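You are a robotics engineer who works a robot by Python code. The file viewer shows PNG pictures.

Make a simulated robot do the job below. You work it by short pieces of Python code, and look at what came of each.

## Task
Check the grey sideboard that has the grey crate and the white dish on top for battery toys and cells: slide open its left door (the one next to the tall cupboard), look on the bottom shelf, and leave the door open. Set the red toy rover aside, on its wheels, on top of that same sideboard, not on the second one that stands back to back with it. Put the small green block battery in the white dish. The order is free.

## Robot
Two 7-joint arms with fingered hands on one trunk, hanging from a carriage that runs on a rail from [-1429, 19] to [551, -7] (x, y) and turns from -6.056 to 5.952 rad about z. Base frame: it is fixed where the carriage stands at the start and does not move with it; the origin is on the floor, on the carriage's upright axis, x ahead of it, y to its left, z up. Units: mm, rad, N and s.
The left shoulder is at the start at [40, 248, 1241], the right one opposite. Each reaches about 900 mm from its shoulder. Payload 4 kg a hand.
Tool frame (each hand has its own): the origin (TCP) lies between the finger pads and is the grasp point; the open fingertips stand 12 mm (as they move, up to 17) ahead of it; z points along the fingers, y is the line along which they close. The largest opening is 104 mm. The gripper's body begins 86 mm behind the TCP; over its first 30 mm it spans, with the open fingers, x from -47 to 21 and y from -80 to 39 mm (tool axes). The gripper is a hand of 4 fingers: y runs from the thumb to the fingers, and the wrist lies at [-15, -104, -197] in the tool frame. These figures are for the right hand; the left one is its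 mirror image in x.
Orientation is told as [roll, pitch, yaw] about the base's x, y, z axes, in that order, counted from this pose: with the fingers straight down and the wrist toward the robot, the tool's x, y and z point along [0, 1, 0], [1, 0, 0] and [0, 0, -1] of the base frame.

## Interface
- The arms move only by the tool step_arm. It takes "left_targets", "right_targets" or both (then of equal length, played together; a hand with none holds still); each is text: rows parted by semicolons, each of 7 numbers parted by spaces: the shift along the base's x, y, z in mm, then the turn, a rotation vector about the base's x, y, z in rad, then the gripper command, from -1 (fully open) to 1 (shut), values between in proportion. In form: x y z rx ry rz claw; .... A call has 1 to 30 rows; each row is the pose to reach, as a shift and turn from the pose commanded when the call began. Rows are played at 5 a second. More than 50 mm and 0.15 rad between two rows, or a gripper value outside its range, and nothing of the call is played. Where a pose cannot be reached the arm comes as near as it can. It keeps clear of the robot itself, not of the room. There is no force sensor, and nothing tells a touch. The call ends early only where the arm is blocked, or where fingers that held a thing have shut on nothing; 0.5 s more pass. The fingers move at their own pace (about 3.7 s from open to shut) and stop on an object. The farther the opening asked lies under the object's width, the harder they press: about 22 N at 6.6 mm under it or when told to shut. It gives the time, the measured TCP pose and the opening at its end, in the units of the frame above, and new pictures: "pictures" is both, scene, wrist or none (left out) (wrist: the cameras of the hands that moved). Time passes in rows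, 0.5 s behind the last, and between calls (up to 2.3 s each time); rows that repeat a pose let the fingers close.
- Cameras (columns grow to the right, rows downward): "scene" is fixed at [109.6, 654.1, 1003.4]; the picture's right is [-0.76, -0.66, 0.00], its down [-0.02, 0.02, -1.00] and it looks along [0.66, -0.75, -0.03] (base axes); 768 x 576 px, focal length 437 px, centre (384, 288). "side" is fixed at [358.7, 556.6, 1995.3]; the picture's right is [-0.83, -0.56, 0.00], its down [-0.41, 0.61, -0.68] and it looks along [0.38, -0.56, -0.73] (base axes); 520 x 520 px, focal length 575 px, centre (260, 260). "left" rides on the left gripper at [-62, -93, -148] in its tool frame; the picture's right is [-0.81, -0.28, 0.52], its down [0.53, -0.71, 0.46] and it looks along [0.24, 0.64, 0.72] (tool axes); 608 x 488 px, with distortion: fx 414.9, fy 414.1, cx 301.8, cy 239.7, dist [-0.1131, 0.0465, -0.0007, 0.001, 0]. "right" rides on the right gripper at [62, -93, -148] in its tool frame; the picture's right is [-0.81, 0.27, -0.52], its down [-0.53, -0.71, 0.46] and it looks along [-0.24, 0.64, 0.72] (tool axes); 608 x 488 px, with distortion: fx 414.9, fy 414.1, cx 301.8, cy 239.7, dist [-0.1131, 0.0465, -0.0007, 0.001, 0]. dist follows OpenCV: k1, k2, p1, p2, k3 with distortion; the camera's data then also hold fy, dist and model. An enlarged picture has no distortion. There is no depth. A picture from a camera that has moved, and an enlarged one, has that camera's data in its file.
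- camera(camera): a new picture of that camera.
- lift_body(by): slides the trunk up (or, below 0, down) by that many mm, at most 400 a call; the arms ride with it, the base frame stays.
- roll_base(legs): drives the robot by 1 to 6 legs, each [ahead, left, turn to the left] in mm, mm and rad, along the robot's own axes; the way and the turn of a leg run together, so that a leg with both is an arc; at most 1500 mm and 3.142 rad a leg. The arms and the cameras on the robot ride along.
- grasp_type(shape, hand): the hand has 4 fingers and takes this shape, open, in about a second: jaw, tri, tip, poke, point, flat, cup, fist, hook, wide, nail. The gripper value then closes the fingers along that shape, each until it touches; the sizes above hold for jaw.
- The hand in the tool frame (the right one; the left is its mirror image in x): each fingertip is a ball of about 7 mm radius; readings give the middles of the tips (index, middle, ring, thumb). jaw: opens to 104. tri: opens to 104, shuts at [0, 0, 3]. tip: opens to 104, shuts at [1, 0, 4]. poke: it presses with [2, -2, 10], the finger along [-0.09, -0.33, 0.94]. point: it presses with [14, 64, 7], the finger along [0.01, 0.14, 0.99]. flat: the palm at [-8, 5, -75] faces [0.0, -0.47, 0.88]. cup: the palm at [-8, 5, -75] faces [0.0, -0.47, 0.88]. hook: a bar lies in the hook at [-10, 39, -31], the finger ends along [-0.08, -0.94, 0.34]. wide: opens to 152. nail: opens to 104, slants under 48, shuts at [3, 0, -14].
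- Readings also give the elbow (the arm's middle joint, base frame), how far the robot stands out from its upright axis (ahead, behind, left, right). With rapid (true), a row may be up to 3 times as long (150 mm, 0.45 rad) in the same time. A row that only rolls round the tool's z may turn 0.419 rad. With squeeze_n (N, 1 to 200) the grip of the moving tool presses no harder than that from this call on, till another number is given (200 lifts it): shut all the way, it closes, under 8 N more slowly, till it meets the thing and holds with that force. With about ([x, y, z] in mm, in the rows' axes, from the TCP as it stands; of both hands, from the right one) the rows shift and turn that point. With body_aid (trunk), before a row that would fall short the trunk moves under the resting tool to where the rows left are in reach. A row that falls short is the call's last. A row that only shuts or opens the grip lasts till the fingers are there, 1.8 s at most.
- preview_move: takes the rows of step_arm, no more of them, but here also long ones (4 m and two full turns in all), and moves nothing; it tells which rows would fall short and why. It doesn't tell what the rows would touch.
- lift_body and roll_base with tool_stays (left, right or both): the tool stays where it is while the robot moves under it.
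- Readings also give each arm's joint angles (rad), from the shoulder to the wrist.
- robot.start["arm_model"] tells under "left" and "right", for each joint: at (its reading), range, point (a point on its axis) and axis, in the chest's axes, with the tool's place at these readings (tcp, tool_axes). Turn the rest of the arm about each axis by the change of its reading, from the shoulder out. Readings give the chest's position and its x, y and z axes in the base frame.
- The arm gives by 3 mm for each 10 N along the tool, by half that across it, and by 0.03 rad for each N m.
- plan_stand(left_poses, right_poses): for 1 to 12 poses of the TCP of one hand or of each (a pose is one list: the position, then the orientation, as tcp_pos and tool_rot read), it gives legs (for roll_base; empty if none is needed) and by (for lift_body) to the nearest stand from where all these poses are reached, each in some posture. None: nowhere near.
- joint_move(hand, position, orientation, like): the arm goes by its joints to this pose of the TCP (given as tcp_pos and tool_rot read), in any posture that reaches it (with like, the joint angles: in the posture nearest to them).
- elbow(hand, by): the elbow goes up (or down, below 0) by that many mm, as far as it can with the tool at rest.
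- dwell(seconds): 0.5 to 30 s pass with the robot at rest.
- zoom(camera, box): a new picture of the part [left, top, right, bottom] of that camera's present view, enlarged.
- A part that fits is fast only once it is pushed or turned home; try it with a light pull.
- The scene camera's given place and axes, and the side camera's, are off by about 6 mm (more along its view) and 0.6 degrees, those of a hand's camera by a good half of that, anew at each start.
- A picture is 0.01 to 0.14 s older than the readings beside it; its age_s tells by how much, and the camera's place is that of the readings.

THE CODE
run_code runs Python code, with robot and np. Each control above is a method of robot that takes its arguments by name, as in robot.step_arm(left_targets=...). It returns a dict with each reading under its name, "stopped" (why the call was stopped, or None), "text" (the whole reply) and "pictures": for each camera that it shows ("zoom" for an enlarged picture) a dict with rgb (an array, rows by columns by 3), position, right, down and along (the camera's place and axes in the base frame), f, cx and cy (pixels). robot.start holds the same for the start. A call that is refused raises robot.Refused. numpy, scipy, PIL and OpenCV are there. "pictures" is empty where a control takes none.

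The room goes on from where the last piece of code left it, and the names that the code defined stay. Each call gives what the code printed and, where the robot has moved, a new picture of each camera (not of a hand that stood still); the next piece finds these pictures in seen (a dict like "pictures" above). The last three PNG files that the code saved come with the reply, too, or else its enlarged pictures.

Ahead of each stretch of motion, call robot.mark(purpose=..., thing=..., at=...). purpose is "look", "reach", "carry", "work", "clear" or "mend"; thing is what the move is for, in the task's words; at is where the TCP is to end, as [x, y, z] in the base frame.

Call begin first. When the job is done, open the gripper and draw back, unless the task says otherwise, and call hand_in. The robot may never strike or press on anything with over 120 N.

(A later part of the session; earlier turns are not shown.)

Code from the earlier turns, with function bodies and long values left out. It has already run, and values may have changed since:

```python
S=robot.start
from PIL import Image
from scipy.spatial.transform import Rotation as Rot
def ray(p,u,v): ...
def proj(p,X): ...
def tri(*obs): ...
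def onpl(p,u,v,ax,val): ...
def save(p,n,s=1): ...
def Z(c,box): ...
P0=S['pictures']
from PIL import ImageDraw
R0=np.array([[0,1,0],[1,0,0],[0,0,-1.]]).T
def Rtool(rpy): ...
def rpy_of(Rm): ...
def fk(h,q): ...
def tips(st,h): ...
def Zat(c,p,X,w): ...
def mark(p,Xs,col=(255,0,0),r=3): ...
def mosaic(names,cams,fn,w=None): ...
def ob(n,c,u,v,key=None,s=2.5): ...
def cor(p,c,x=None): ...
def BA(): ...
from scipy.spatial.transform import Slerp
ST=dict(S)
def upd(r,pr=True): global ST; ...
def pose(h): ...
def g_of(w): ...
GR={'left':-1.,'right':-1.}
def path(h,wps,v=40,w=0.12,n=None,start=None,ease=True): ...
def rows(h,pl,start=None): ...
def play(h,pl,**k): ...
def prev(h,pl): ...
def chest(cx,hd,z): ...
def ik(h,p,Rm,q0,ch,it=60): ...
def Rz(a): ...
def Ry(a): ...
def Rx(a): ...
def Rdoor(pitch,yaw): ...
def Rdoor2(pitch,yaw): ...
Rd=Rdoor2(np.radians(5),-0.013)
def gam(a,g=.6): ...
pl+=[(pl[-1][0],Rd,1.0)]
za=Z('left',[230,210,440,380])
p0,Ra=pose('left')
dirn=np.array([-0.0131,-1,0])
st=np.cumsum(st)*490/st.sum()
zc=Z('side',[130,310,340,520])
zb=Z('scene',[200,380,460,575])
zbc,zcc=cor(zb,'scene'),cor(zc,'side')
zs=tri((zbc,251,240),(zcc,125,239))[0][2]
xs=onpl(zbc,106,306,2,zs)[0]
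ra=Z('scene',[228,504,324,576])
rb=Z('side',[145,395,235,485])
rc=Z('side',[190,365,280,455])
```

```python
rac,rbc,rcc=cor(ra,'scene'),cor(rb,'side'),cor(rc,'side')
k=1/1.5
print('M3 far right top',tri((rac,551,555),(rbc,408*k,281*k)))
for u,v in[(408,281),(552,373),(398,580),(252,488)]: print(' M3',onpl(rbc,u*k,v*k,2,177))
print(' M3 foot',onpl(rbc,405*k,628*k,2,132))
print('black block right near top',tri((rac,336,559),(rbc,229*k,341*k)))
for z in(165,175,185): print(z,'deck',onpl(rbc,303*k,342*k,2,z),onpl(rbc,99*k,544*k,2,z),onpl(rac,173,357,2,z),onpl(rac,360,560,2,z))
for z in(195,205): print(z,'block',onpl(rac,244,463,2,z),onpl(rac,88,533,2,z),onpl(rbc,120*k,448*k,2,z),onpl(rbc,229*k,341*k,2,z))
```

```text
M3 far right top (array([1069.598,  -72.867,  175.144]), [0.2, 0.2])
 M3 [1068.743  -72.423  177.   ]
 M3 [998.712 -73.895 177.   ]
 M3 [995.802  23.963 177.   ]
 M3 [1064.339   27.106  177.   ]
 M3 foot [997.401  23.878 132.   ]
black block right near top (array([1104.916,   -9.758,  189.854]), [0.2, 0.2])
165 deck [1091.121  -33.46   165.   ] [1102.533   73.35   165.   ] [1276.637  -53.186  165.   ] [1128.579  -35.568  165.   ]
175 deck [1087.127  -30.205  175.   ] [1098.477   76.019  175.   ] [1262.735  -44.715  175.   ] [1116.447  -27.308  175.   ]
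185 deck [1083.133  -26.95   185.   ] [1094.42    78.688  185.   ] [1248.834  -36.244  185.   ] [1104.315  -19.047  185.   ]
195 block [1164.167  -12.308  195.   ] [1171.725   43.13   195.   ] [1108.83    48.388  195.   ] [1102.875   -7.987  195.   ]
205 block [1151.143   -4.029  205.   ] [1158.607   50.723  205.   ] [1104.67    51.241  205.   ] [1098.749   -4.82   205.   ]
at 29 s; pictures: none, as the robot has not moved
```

```python
pS,RS=np.array(S['left_tcp_pos']),Rtool(S['left_tool_rot'])
def camat(p,Rm,base=None):
    b=cor(P0['left'],'left');q=dict(b);T=Rm@RS.T
    q['position']=np.array(p)+T@(b['position']-pS)
    for k in('right','down','along'):q[k]=T@b[k]
    if base is not None:q['rgb']=base
    return q
def boxedges(lo,hi):
    import itertools
    V=list(itertools.product(*zip(lo,hi)))
    return [(a,b) for i,a in enumerate(V) for b in V[i+1:] if sum(x!=y for x,y in zip(a,b))==1]
def wire(p,items,g=1):
    im=Image.fromarray(gam(p['rgb'],g));d=ImageDraw.Draw(im)
    for E,col in items:
        for a,b in E:
            X=np.linspace(a,b,25);D=X-p['position'];ok=(D@p['along'])/np.linalg.norm(D,axis=1)>.6
            if ok.sum()>1:d.line([tuple(x) for x in proj(p,X[ok])],fill=col,width=1)
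    return np.array(im)
items=[(boxedges([912,-290,132],[1292,198,523]),'white'),(boxedges([1090,-70,132],[1275,95,200]),'red'),(boxedges([997,-73,132],[1067,25,177]),'yellow'),(boxedges([993,-236,132],[1068,-140,177]),'blue')]
ims=[]
for p,Rm in[([840,15,300],R0),([840,15,270],Ry(-.26)@R0),([840,80,270],Ry(-.26)@R0),([840,15,300],Rz(.3)@Ry(-.26)@R0),([1000,15,270],R0),([1000,15,270],Ry(-.2)@R0)]:
    ims.append(wire(camat(p,Rm),items))
save(np.vstack([np.hstack(ims[:3]),np.hstack(ims[3:])]),'a.png')
```

```text
at 29 s; pictures: a.png
```

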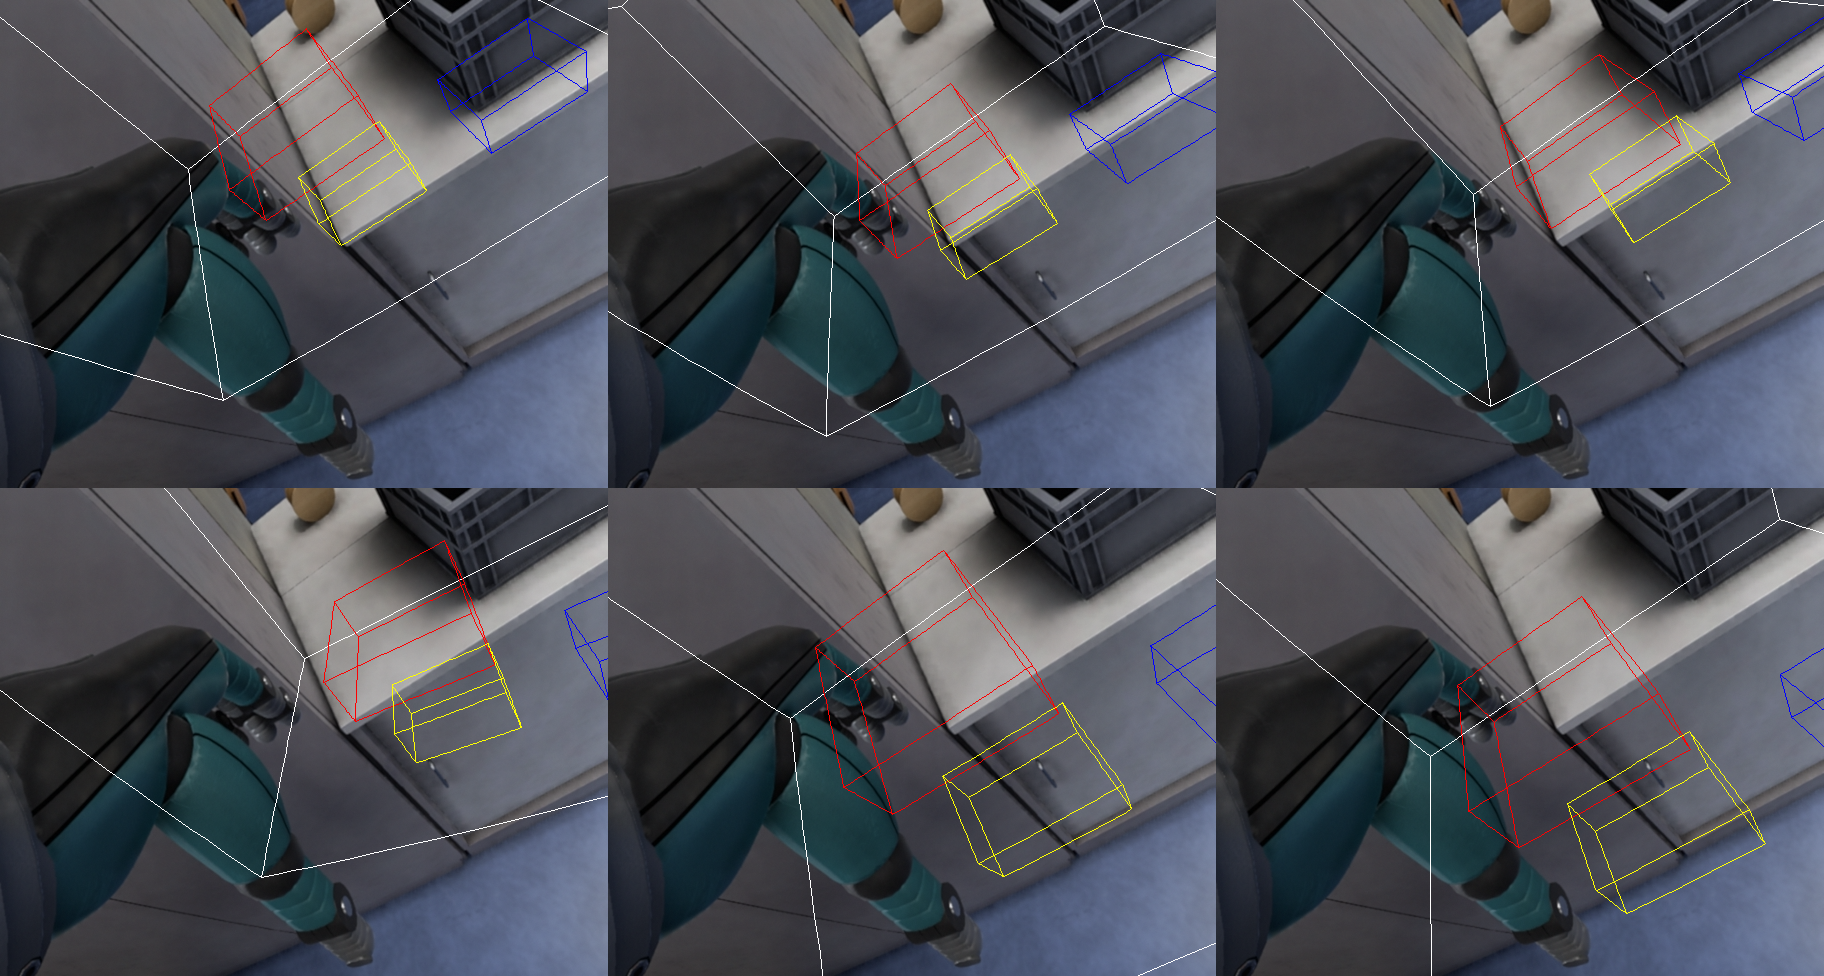

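```python
cmd=(np.array([921.,-348,599]),Rd)
robot.mark(purpose='clear',thing='handle of the left door',at=[865,-335,595])
pl=[(np.array([922.,-342,599]),Rd,g_of(38))]
GR['left']=g_of(38)
pl+=path('left',[([895,-341,599],Rd,g_of(40)),([865,-335,595],Rd,g_of(44))],v=20,start=(pl[0][0],Rd))
r=upd(robot.step_arm(left_targets=rows('left',pl,start=cmd)));GR['left']=pl[-1][2]
if r['stopped'] is None and r['left_gripper_width']>30:
    robot.mark(purpose='reach',thing='red toy rover',at=[1141,17,182])
    Rv=Rz(.15)@Ry(-.2)@R0
    r=play('left',path('left',[([830,-200,500],Slerp([0,1],Rot.from_matrix([Rd,Rv]))(.3).as_matrix(),g_of(60)),([835,70,290],Rv,g_of(84))]))
P3=None
```

```text
t 30.9 stopped None base [201.8, -3.9, -0.619] chest [203.3, -2.7, 881.1]
  left [866.4, -332.6, 594.8] [1.483, 0.001, -1.582] w 41.9 elb [560.6, 107.0, 617.6] q [0.545, 0.213, -0.747, 1.393, -0.805, -0.653, -0.218]
  right [441.2, -571.8, 868.5] [0.002, 0.0, -0.621] w 103.9 elb [-1.8, -477.5, 1066.9] q [-0.201, 2.192, 0.433, 1.944, 1.806, -0.972, 0.688]
t 35.4 stopped None base [201.8, -3.9, -0.619] chest [203.4, -2.6, 881.2]
  left [833.2, 68.4, 291.1] [-0.003, -0.197, 0.15] w 84.3 elb [404.2, 245.1, 563.6] q [-0.157, 0.211, 0.026, 1.52, -0.529, -0.826, 1.098]
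  right [441.4, -571.6, 868.5] [0.002, 0.0, -0.621] w 103.9 elb [-2.2, -474.7, 1071.0] q [-0.201, 2.192, 0.433, 1.944, 1.806, -0.972, 0.688]
at 35 s; pictures: scene, left, side
```

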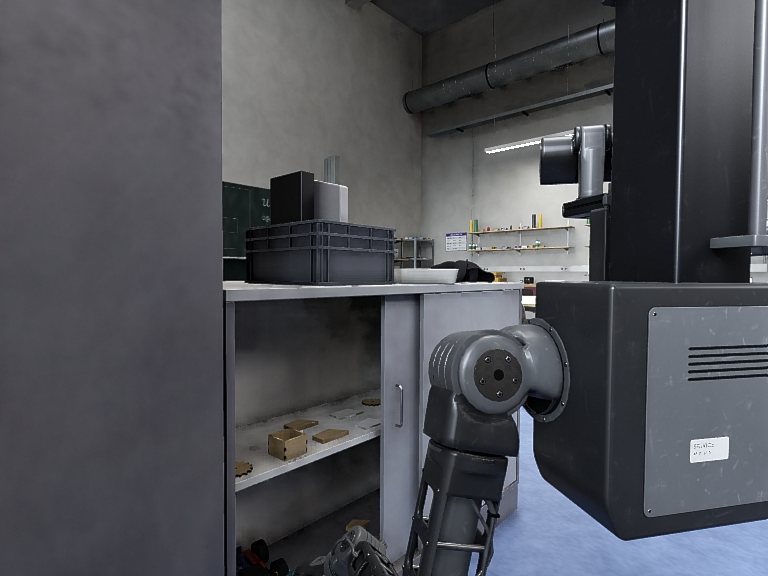

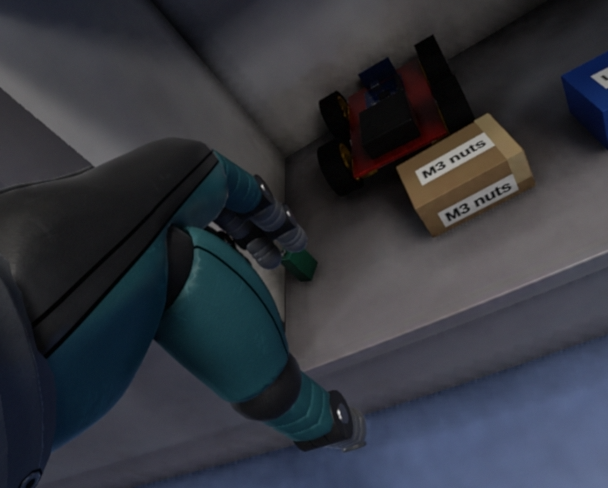

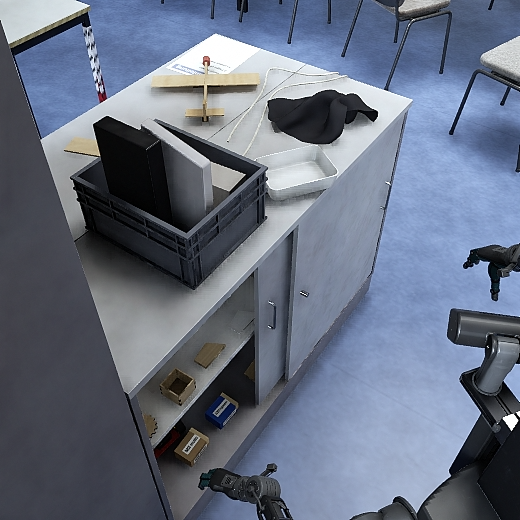

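```python
P3=dict(seen);S3=dict(ST)
va=Z('left',[290,30,500,200]);vb=Z('left',[245,220,355,308]);vc=Z('left',[335,50,455,170])
save(gam(va['rgb'],.45),'a.png',2);save(gam(vb['rgb'],.5),'b.png',1.5);save(gam(vc['rgb'],.4),'c.png',2)
```

```text
at 35 s; pictures: a.png, b.png, c.png
```

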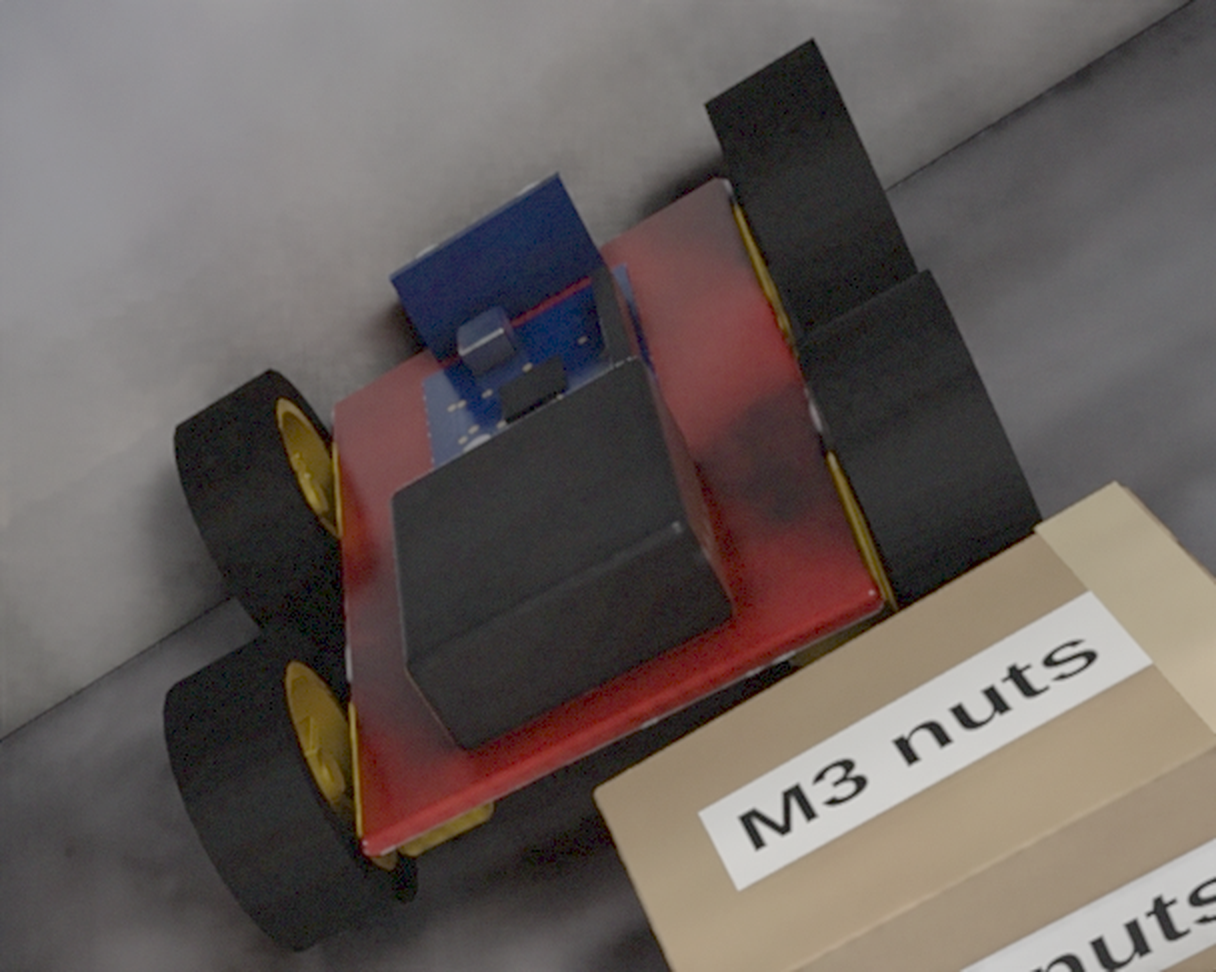

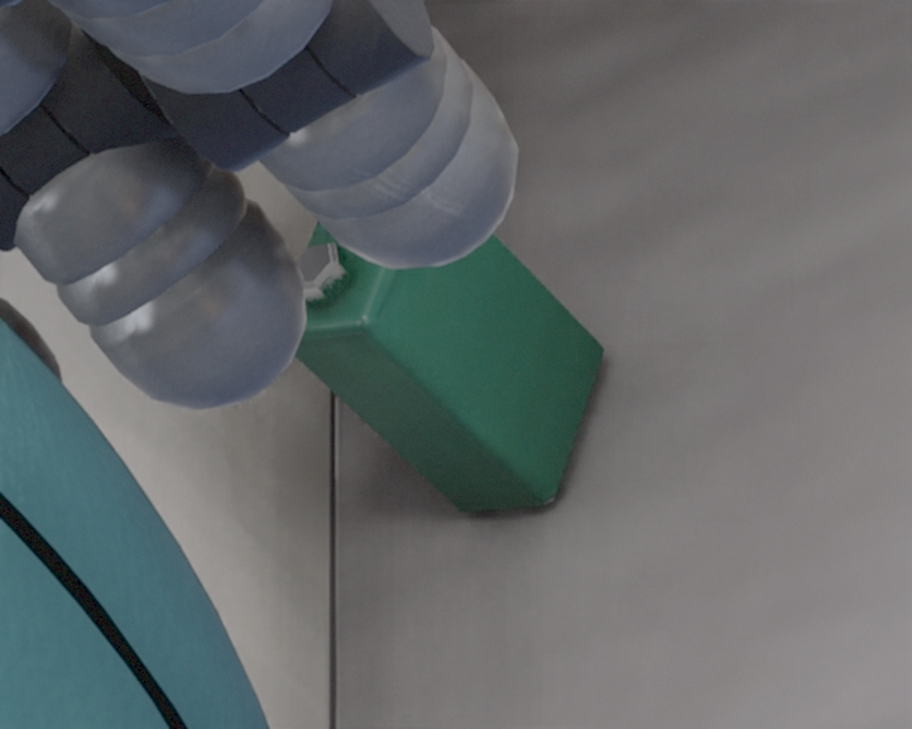

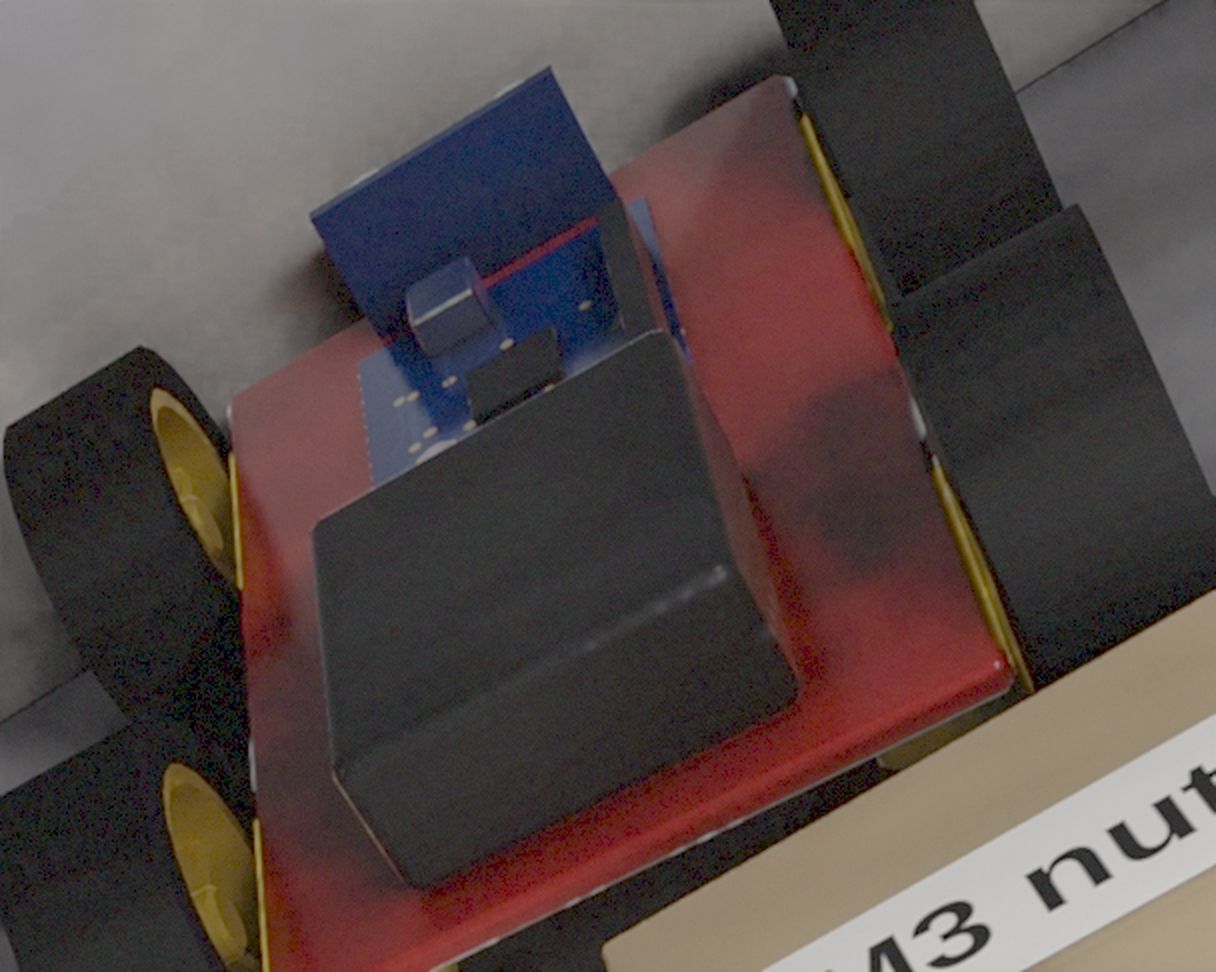

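```python
vac,vbc,vcc=cor(va,'left'),cor(vb,'left'),cor(vc,'left');h=.5
print('M3 far right top',tri((rac,551,555),(rbc,408*k,281*k),(vac,1117*h,482*h)))
print('M3 far left top',tri((rbc,252*k,488*k),(vac,593*h,792*h)))
print('blk near right',tri((rac,336,559),(rbc,229*k,341*k),(vcc,726*h,571*h)))
print('blk near left',tri((rbc,120*k,448*k),(vcc,333*h,770*h)))
print('blk far right',tri((rac,244,463),(vcc,662*h,330*h)))
print('blk far left',tri((rac,88,533),(vcc,313*h,522*h)))
print('blk near left foot',tri((rbc,127*k,478*k),(vcc,413*h,888*h)))
print('deck near right',tri((rbc,303*k,342*k),(vac,876*h,592*h)))
print('deck near left',tri((rbc,99*k,544*k),(vac,362*h,843*h)))
print('deck far right',tri((rac,173,357),(vac,724*h,177*h)))
print('sonar top right',tri((rac,105,334),(vcc,550*h,68*h)))
print('cap',tri((rac,101,513),(vcc,440*h,455*h)))
print('header far top', tri((rac,133,405),(vcc,608*h,204*h)))
print('header near top',onpl(rac,193,472,2,182),'chip',onpl(rac,84,497,2,176),onpl(rac,127,482,2,176),onpl(rac,108,461,2,176))
for z in(130,133):
  print('bat foot',[onpl(vbc,u*k,v*k,2,z) for u,v in[(462,511),(553,504),(604,350)]],'wall',onpl(vbc,333*k,420*k,2,z),onpl(vbc,333*k,720*k,2,z))
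f=onpl(vbc,553*k,504*k,2,131.5);print('bat top',onpl(vbc,366*k,323*k,0,f[0]))
L3=cor(P3['left'],'left');print('back corner',onpl(L3,287,158,2,131.5),'front edge',onpl(L3,305,369,2,131.5),onpl(L3,600,256,2,131.5))
```

```text
M3 far right top (array([1069.563,  -73.08 ,  176.121]), [1.0, 0.5, 1.4])
M3 far left top (array([1065.538,   25.328,  175.987]), [1.5, 1.5])
blk near right (array([1104.725,   -9.754,  190.921]), [0.8, 0.5, 1.1])
blk near left (array([1110.06 ,   47.053,  193.074]), [0.8, 0.8])
blk far right (array([1171.615,  -17.155,  190.885]), [1.4, 1.4])
blk far left (array([1178.214,   39.303,  191.55 ]), [1.3, 1.3])
blk near left foot (array([1109.988,   47.425,  169.573]), [1.4, 1.4])
deck near right (array([1090.563,  -33.643,  167.182]), [0.9, 0.9])
deck near left (array([1102.334,   72.917,  167.128]), [1.1, 1.1])
deck far right (array([1277.821,  -54.166,  165.57 ]), [1.3, 1.3])
sonar top right (array([1270.464,  -21.459,  192.858]), [1.2, 1.2])
cap (array([1202.616,   20.157,  177.485]), [1.2, 1.2])
header far top (array([1247.844,  -19.383,  177.015]), [1.3, 1.3])
header near top [1190.198   -8.32   182.   ] chip [1214.656   19.784  176.   ] [1210.623    5.403  176.   ] [1225.824    3.891  176.   ]
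bat foot [array([1027.85 ,  172.666,  130.   ]), array([1021.396,  158.367,  130.   ]), array([1043.955,  148.517,  130.   ])] wall [1056.568  193.835  130.   ] [1002.914  194.437  130.   ]
bat foot [array([1024.679,  170.733,  133.   ]), array([1018.292,  156.582,  133.   ]), array([1040.618,  146.833,  133.   ])] wall [1053.101  191.683  133.   ] [1000.     192.279  133.   ]
bat top [1019.844  157.444  173.461]
back corner [1299.391  186.237  131.5  ] front edge [918.574 171.759 131.5  ] [912.194 -82.677 131.5  ]
at 35 s; pictures: none, as the robot has not moved
```

```python
BOX={'shelf':([970,-1100,523],[1300,198,542]),'wall':([910,194,0],[1320,220,968]),'cupboard':([898,225,0],[1400,1300,2300]),'door':([938,-950,132],[962,-287,945]),'rdoor':([884,-1100,132],[930,-433,945]),'top':([903,-1114,944],[1320,220,969]),'floor':([908,-1100,0],[1300,198,132]),'crate':([965,-363,969],[1370,-63,1139]),'binders':([1000,-330,969],[1340,-90,1310])}
def bdist(X,b):
    return np.linalg.norm(np.maximum(np.maximum(np.array(b[0])-X,X-np.array(b[1])),0),axis=-1)
def clear(pts,p,Rm):
    caps={'upper':(pts[1],pts[3],60),'fore':(pts[4],pts[5],48),'elb':(pts[3],pts[4],55),'hand':(pts[5],p+Rm@[13,-40,-115],45),'cam':(p+Rm@[-62,-93,-148],p+Rm@[-62,-93,-148],25),'knuck':(p+Rm@[-5,35,-75],p+Rm@[32,35,-75],16)}
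    out=[]
    for n,(a,b,rad) in caps.items():
        X=np.linspace(a,b,20)
        for m,bx in BOX.items(): out.append((round(float(bdist(X,bx).min()-rad)),n,m))
    return sorted(out)[:3]
def chnow(dx=0,dz=0,dh=0):
    return np.array(ST['chest position'])+[dx,-0.0131*dx,dz],Rz(dh)@np.array(ST['chest axes']).T
def sim(pl,ch,q=None,every=1):
    q=ST['left_joint angles'] if q is None else q
    for i,(p,Rm,g) in enumerate(pl):
        q,e,pts=ik('left',p,Rm,q,ch)
        if i%every==0 or i==len(pl)-1: print(np.round(p),np.round(q,2),round(e,3),'elb',np.round(pts[3]),clear(pts,np.array(p),Rm))
    return q
Rg=Rz(-.11)@Ry(-.07)@R0
r=play('left',path('left',[([836,12,240],Rg,g_of(84))]))
sim([([1136,8,240],Rg,0),([1140,8,181],Rg,0),([1125,9,243],Rz(-.11)@Ry(-.2)@R0,0)],chnow(300))
print(ST['left_fingertips'])
```

```text
t 36.9 stopped None base [201.8, -3.9, -0.619] chest [203.3, -2.6, 881.2]
  left [836.4, 12.9, 239.4] [0.004, -0.077, -0.108] w 84.3 elb [455.5, 224.5, 569.7] q [0.005, 0.274, -0.115, 1.26, -0.283, -0.682, 0.88]
  right [441.3, -571.6, 868.4] [0.002, 0.0, -0.621] w 103.9 elb [-2.2, -474.7, 1071.0] q [-0.201, 2.192, 0.433, 1.944, 1.806, -0.972, 0.688]
[1136    8  240] [ 0.    0.28 -0.12  1.26 -0.26 -0.69  0.87] 0.0 elb [756. 224. 568.] [(12, 'fore', 'wall'), (19, 'elb', 'wall'), (19, 'fore', 'shelf')]
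[1140    8  181] [ 0.12  0.22 -0.11  0.94 -0.41 -0.49  0.97] 0.0 elb [775. 186. 570.] [(21, 'elb', 'wall'), (23, 'fore', 'wall'), (36, 'elb', 'cupboard')]
[1125    9  243] [-0.08  0.21 -0.07  1.32 -0.52 -0.58  1.02] 0.0 elb [723. 224. 562.] [(32, 'fore', 'wall'), (44, 'fore', 'shelf'), (50, 'fore', 'cupboard')]
[[-5.6, 49.2, 4.5], [10.5, 49.3, 4.7], [28.0, 49.1, -0.1], [0.1, -50.9, 3.1]]
at 37 s; pictures: scene, left, side
```

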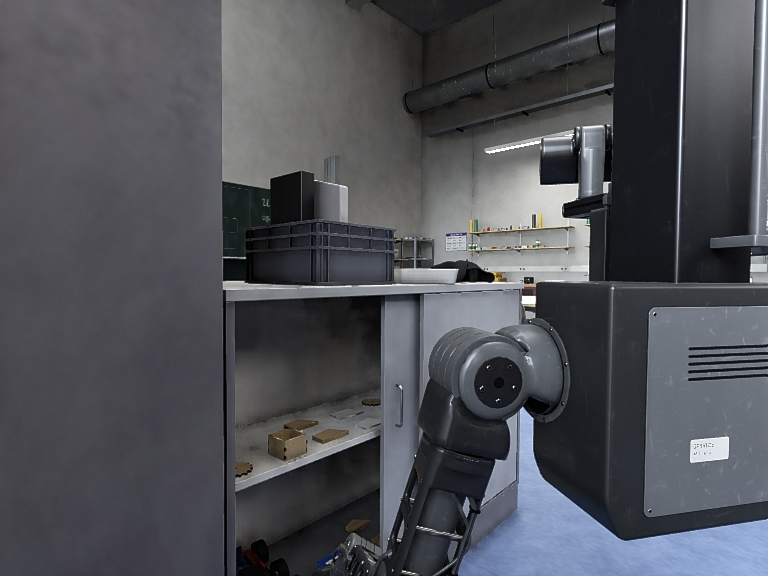

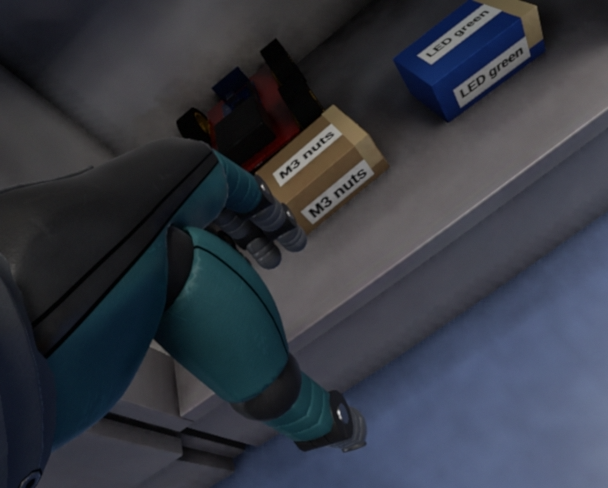

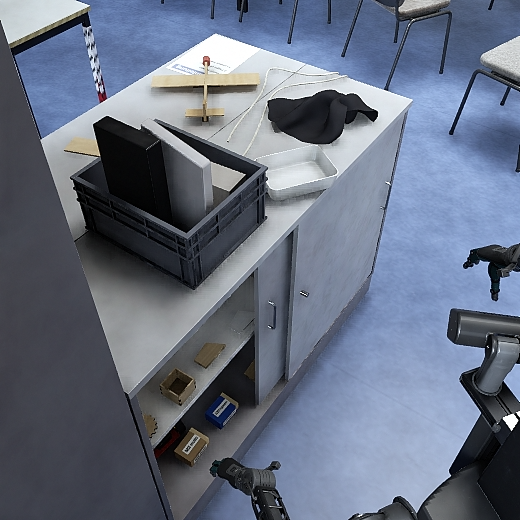

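```python
P4=dict(seen)
upd(robot.elbow(hand='left',by=-12))
for d in(270,300):
    sim([([836+d,8,240],Rg,0),([1140,8,220],Rg,0),([1140,8,181],Rg,0),([1125,9,243],Rz(-.11)@Ry(-.2)@R0,0)],chnow(d))
```

```text
t 37.9 stopped None base [201.9, -3.9, -0.619] chest [204.9, -1.0, 880.8]
  left [836.2, 14.6, 240.1] [0.004, -0.077, -0.107] w 84.3 elb [437.8, 202.5, 558.8] q [-0.002, 0.173, 0.017, 1.262, -0.305, -0.656, 0.735]
  right [441.4, -572.2, 868.6] [0.002, 0.0, -0.621] w 103.9 elb [-2.2, -474.7, 1071.0] q [-0.201, 2.192, 0.431, 1.946, 1.805, -0.972, 0.688]
[1106    8  240] [-0.    0.17  0.01  1.27 -0.29 -0.66  0.73] 0.0 elb [709. 203. 561.] [(33, 'fore', 'shelf'), (45, 'fore', 'wall'), (48, 'hand', 'shelf')]
[1140    8  220] [ 0.13  0.19  0.01  1.04 -0.29 -0.57  0.73] 0.0 elb [746. 183. 569.] [(32, 'fore', 'shelf'), (35, 'fore', 'wall'), (39, 'elb', 'wall')]
[1140    8  181] [ 0.23  0.16  0.03  0.8  -0.42 -0.42  0.82] 0.0 elb [765. 159. 576.] [(42, 'elb', 'wall'), (43, 'fore', 'wall'), (49, 'fore', 'shelf')]
[1125    9  243] [ 0.    0.13  0.06  1.23 -0.49 -0.52  0.84] 0.0 elb [703. 194. 560.] [(46, 'fore', 'shelf'), (50, 'fore', 'wall'), (62, 'hand', 'shelf')]
[1136    8  240] [-0.    0.17  0.01  1.27 -0.29 -0.66  0.73] 0.0 elb [739. 203. 561.] [(23, 'fore', 'shelf'), (29, 'fore', 'wall'), (38, 'elb', 'wall')]
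[1140    8  220] [ 0.04  0.17  0.02  1.16 -0.32 -0.6   0.75] 0.0 elb [748. 193. 562.] [(30, 'fore', 'wall'), (34, 'fore', 'shelf'), (35, 'elb', 'wall')]
[1140    8  181] [ 0.12  0.14  0.04  0.95 -0.43 -0.46  0.83] 0.001 elb [763. 171. 565.] [(37, 'elb', 'wall'), (37, 'fore', 'wall'), (52, 'elb', 'cupboard')]
[1125    9  243] [-0.08  0.1   0.06  1.32 -0.53 -0.54  0.86] 0.0 elb [705. 200. 557.] [(46, 'fore', 'shelf'), (47, 'fore', 'wall'), (62, 'hand', 'shelf')]
at 38 s; pictures: scene, side
```

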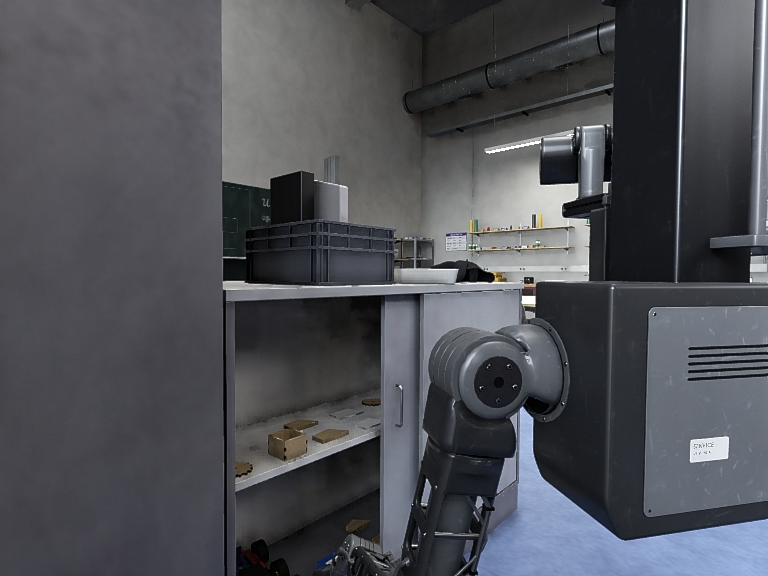

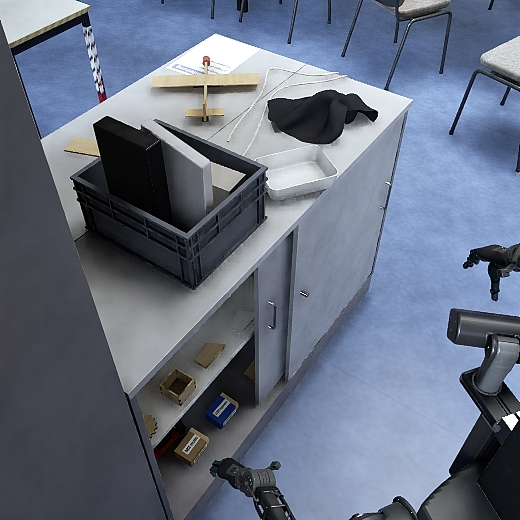

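```python
def rail(d,turn=0):
    a=-0.0131-ST['robot x, y, heading'][2]
    return [d*np.cos(a),d*np.sin(a),turn]
robot.mark(purpose='reach',thing='red toy rover',at=[1140,8,181])
r=upd(robot.roll_base(legs=[rail(270)]))
BLK=np.array([[1104.7,-9.8,191],[1110.5,47,191],[1178,39.5,191],[1171.8,-17.2,191]])
def loop(V): return [(V[i],V[(i+1)%len(V)]) for i in range(len(V))]
pc=cor(robot.camera(camera='left')['pictures']['left'],'left')
save(wire(pc,[(loop(BLK),'lime')],.45),'a.png',2)
```

```text
t 40.5 stopped None base [474.0, -5.9, -0.619] chest [475.2, -5.8, 880.9]
  left [1107.0, 9.3, 238.7] [0.005, -0.077, -0.106] w 84.3 elb [707.7, 201.8, 564.0] q [-0.002, 0.173, 0.017, 1.262, -0.305, -0.654, 0.737]
  right [713.3, -575.5, 866.9] [0.002, 0.0, -0.621] w 103.9 elb [270.9, -479.3, 1068.0] q [-0.201, 2.192, 0.433, 1.946, 1.805, -0.972, 0.688]
at 40 s; pictures: scene, right, left, side, a.png
```

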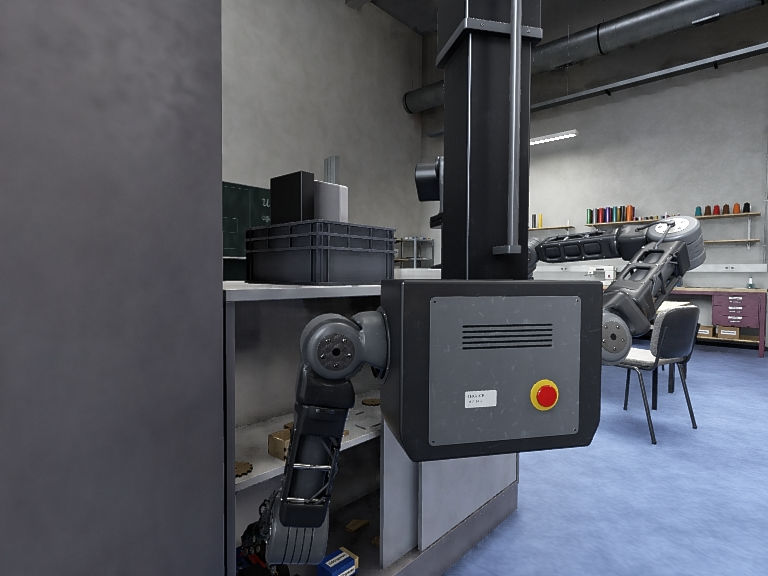

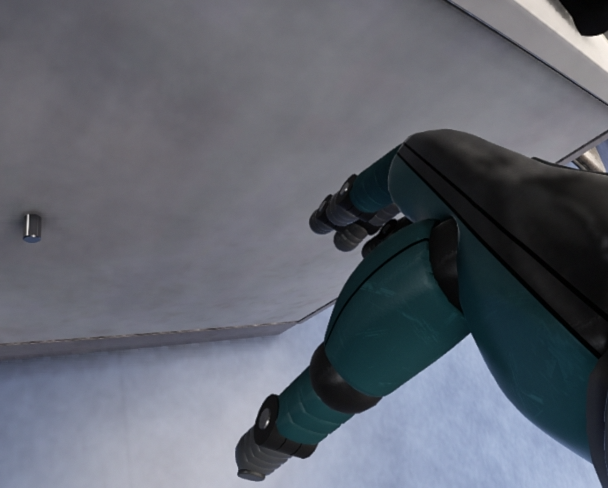

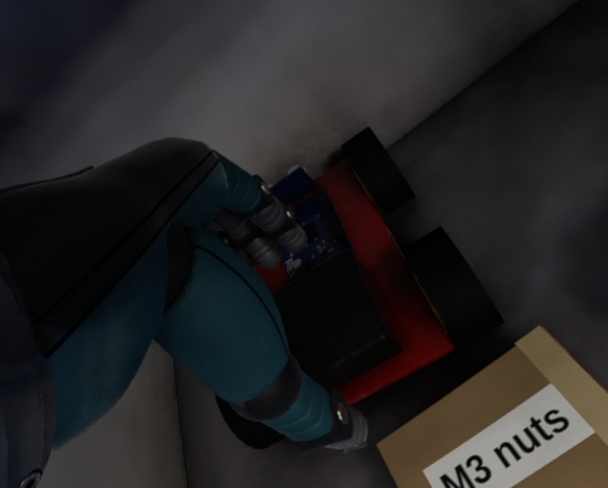

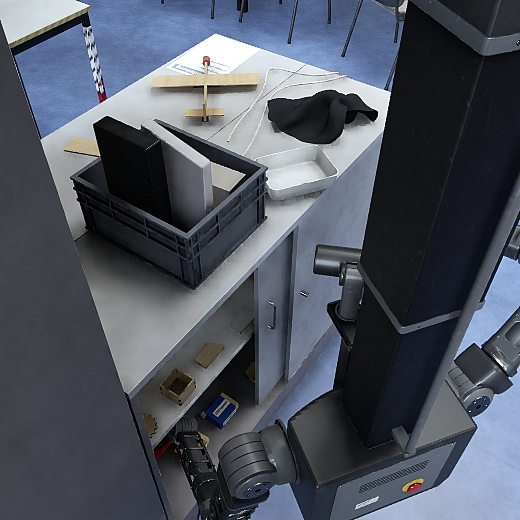

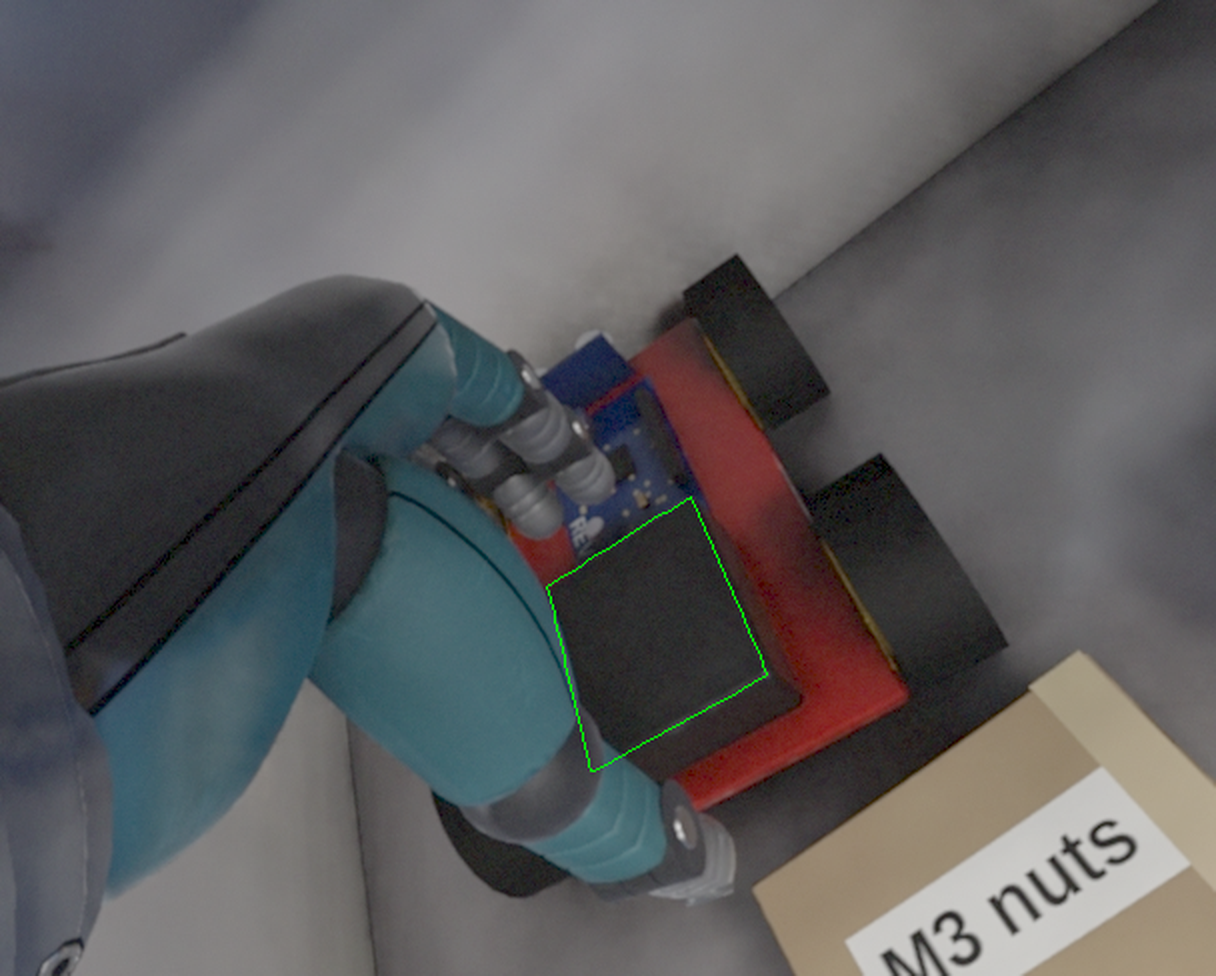

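```python
Rg=Rz(-.11)@Ry(-.05)@R0
pl=path('left',[([1138,8,213],Rg,g_of(81)),([1140.3,7.8,183],Rg,g_of(81))],v=13)
pv=robot.preview_move(left_targets=rows('left',pl));print(pv['text'])
if 'every row is in reach' in pv['text']:
    r=play('left',pl)
    if r['stopped'] is None and np.linalg.norm(pose('left')[0]-pl[-1][0])<4:
        r=play('left',[(*pose('left'),1.0)]);print(ST['left_fingertips'],tips(ST,'left'))
za=Z('left',[200,150,480,420]);save(wire(cor(za,'left'),[(loop(BLK),'lime')],.45),'a.png',2)
```

```text
every row is in reach
left fingertips at the last pose, as now bent (base frame): [[1190.0, -4.0, 181.0], [1192.0, 13.0, 181.0], [1194.0, 30.0, 185.0], [1092.0, 13.0, 178.0]]
t 42.5 stopped None base [474.1, -5.9, -0.619] chest [475.3, -6.5, 881.5]
  left [1142.4, 8.1, 180.8] [0.001, -0.05, -0.107] w 82.1 elb [772.8, 160.3, 577.6] q [0.237, 0.182, -0.005, 0.787, -0.374, -0.436, 0.82]
  right [714.2, -575.0, 868.0] [0.002, 0.0, -0.621] w 103.9 elb [269.7, -479.0, 1069.3] q [-0.201, 2.192, 0.431, 1.946, 1.805, -0.97, 0.688]
t 44.1 stopped None base [474.1, -5.9, -0.619] chest [475.2, -6.4, 881.5]
  left [1142.4, 8.2, 180.8] [0.003, -0.047, -0.109] w 62.5 elb [773.9, 158.0, 575.4] q [0.237, 0.183, -0.009, 0.785, -0.363, -0.438, 0.813]
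  right [714.2, -575.0, 867.9] [0.002, 0.0, -0.621] w 103.9 elb [269.7, -479.0, 1069.3] q [-0.201, 2.192, 0.431, 1.946, 1.805, -0.97, 0.688]
[[-6.5, 38.3, 3.8], [10.8, 38.5, 4.7], [27.7, 39.2, 0.3], [-0.5, -41.7, 2.3]] [[1179.903   -2.431  178.784]
 [1182.024   14.742  177.946]
 [1184.348   31.476  182.425]
 [1101.047   12.229  176.542]]
at 44 s; pictures: scene, left, side, a.png
```

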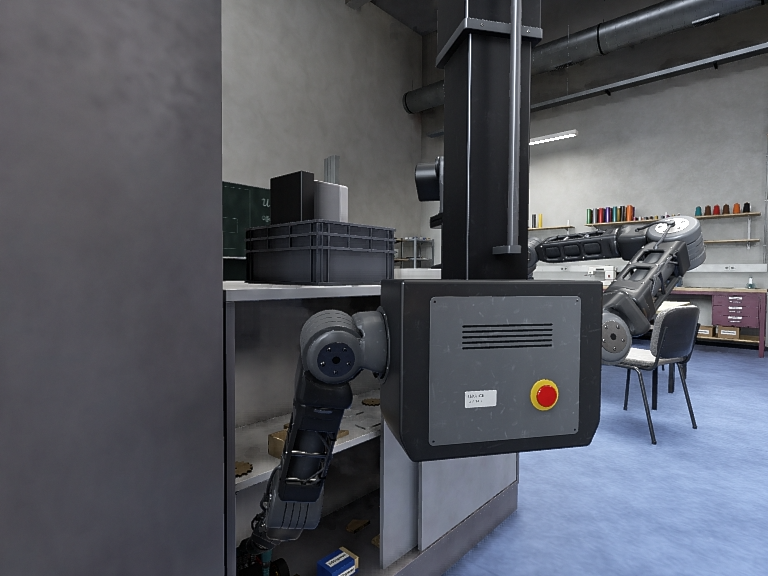

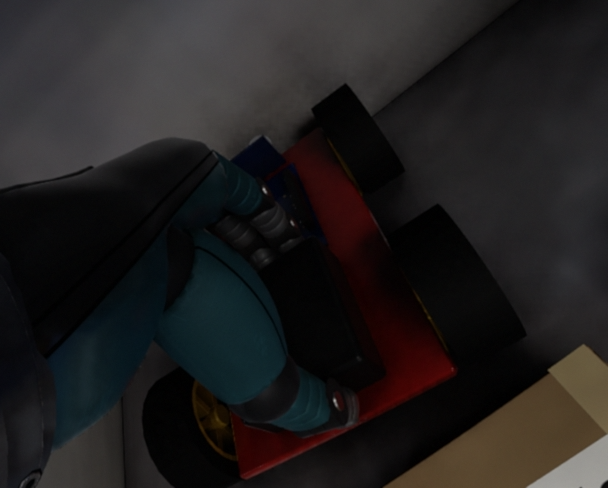

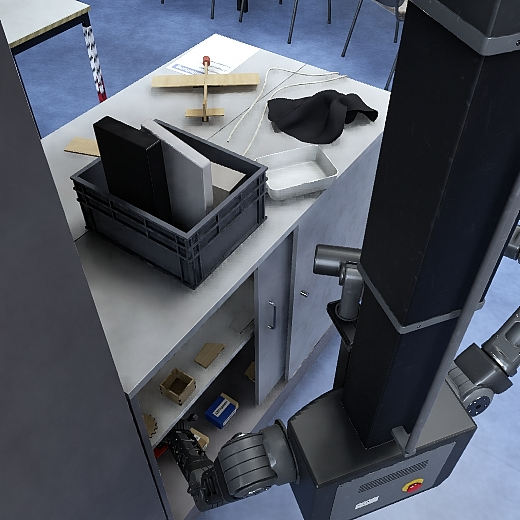

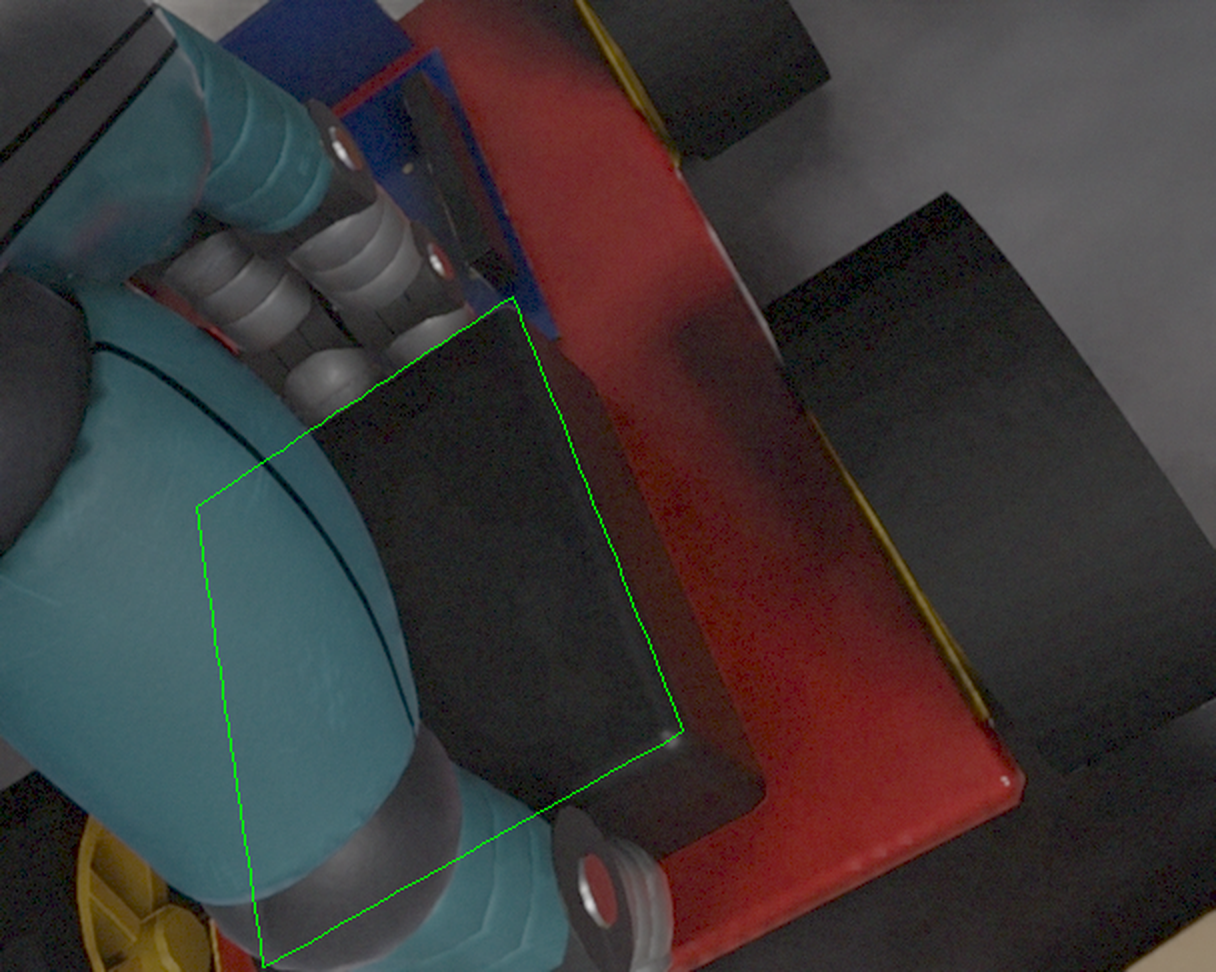

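```python
PG=dict(seen);pg,Rgm=pose('left');zg=za
robot.mark(purpose='carry',thing='red toy rover',at=[1040,72,1018])
Rc=Rz(-.08)@Ry(-.2)@R0
pl=path('left',[([1136,8.5,200],Rz(-.11)@Ry(-.07)@R0,1.),([1126,9,232],Rz(-.11)@Ry(-.15)@R0,1.),([1100,9,249],Rc,1.)],v=14,w=.04)
sim(pl,chnow(),every=2)
r=play('left',pl);print(ST['left_fingertips'])
def held(X):
    p,Rm=pose('left');return (np.array(X)-pg)@Rgm@Rm.T+p
za=Z('left',[200,150,480,420]);save(wire(cor(za,'left'),[(loop(held(BLK)),'lime')],.45),'a.png',2)
```

```text
[1141.    8.  185.] [ 0.22  0.19 -0.01  0.82 -0.35 -0.45  0.81] 0.0 elb [769. 163. 577.] [(36, 'elb', 'wall'), (38, 'fore', 'wall'), (43, 'fore', 'shelf')]
[1135.    9.  204.] [ 0.14  0.19 -0.    0.98 -0.35 -0.51  0.8 ] 0.0 elb [747. 179. 570.] [(38, 'fore', 'wall'), (42, 'elb', 'wall'), (44, 'fore', 'shelf')]
[1128.    9.  228.] [ 0.05  0.18  0.01  1.14 -0.4  -0.54  0.82] 0.0 elb [723. 193. 564.] [(41, 'fore', 'wall'), (44, 'fore', 'shelf'), (56, 'elb', 'wall')]
[1113.    9.  243.] [-0.03  0.14  0.04  1.26 -0.48 -0.56  0.87] 0.0 elb [697. 198. 560.] [(46, 'fore', 'shelf'), (53, 'fore', 'wall'), (59, 'hand', 'shelf')]
[1100.    9.  249.] [-0.07  0.11  0.05  1.33 -0.54 -0.57  0.9 ] 0.0 elb [679. 199. 558.] [(50, 'fore', 'shelf'), (57, 'hand', 'shelf'), (63, 'fore', 'wall')]
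t 46.6 stopped None base [474.2, -5.9, -0.619] chest [475.4, -7.1, 881.7]
  left [1098.7, 7.0, 252.0] [-0.009, -0.194, -0.084] w 59.4 elb [696.7, 222.8, 563.9] q [-0.08, 0.215, -0.07, 1.344, -0.506, -0.621, 1.021]
  right [713.8, -575.1, 867.9] [0.002, 0.0, -0.621] w 103.9 elb [269.7, -479.0, 1069.3] q [-0.201, 2.19, 0.431, 1.946, 1.803, -0.97, 0.689]
[[-6.5, 38.3, 3.8], [10.8, 38.5, 4.7], [26.6, 38.2, 1.1], [-0.5, -41.7, 2.3]]
at 47 s; pictures: scene, left, side, a.png
```

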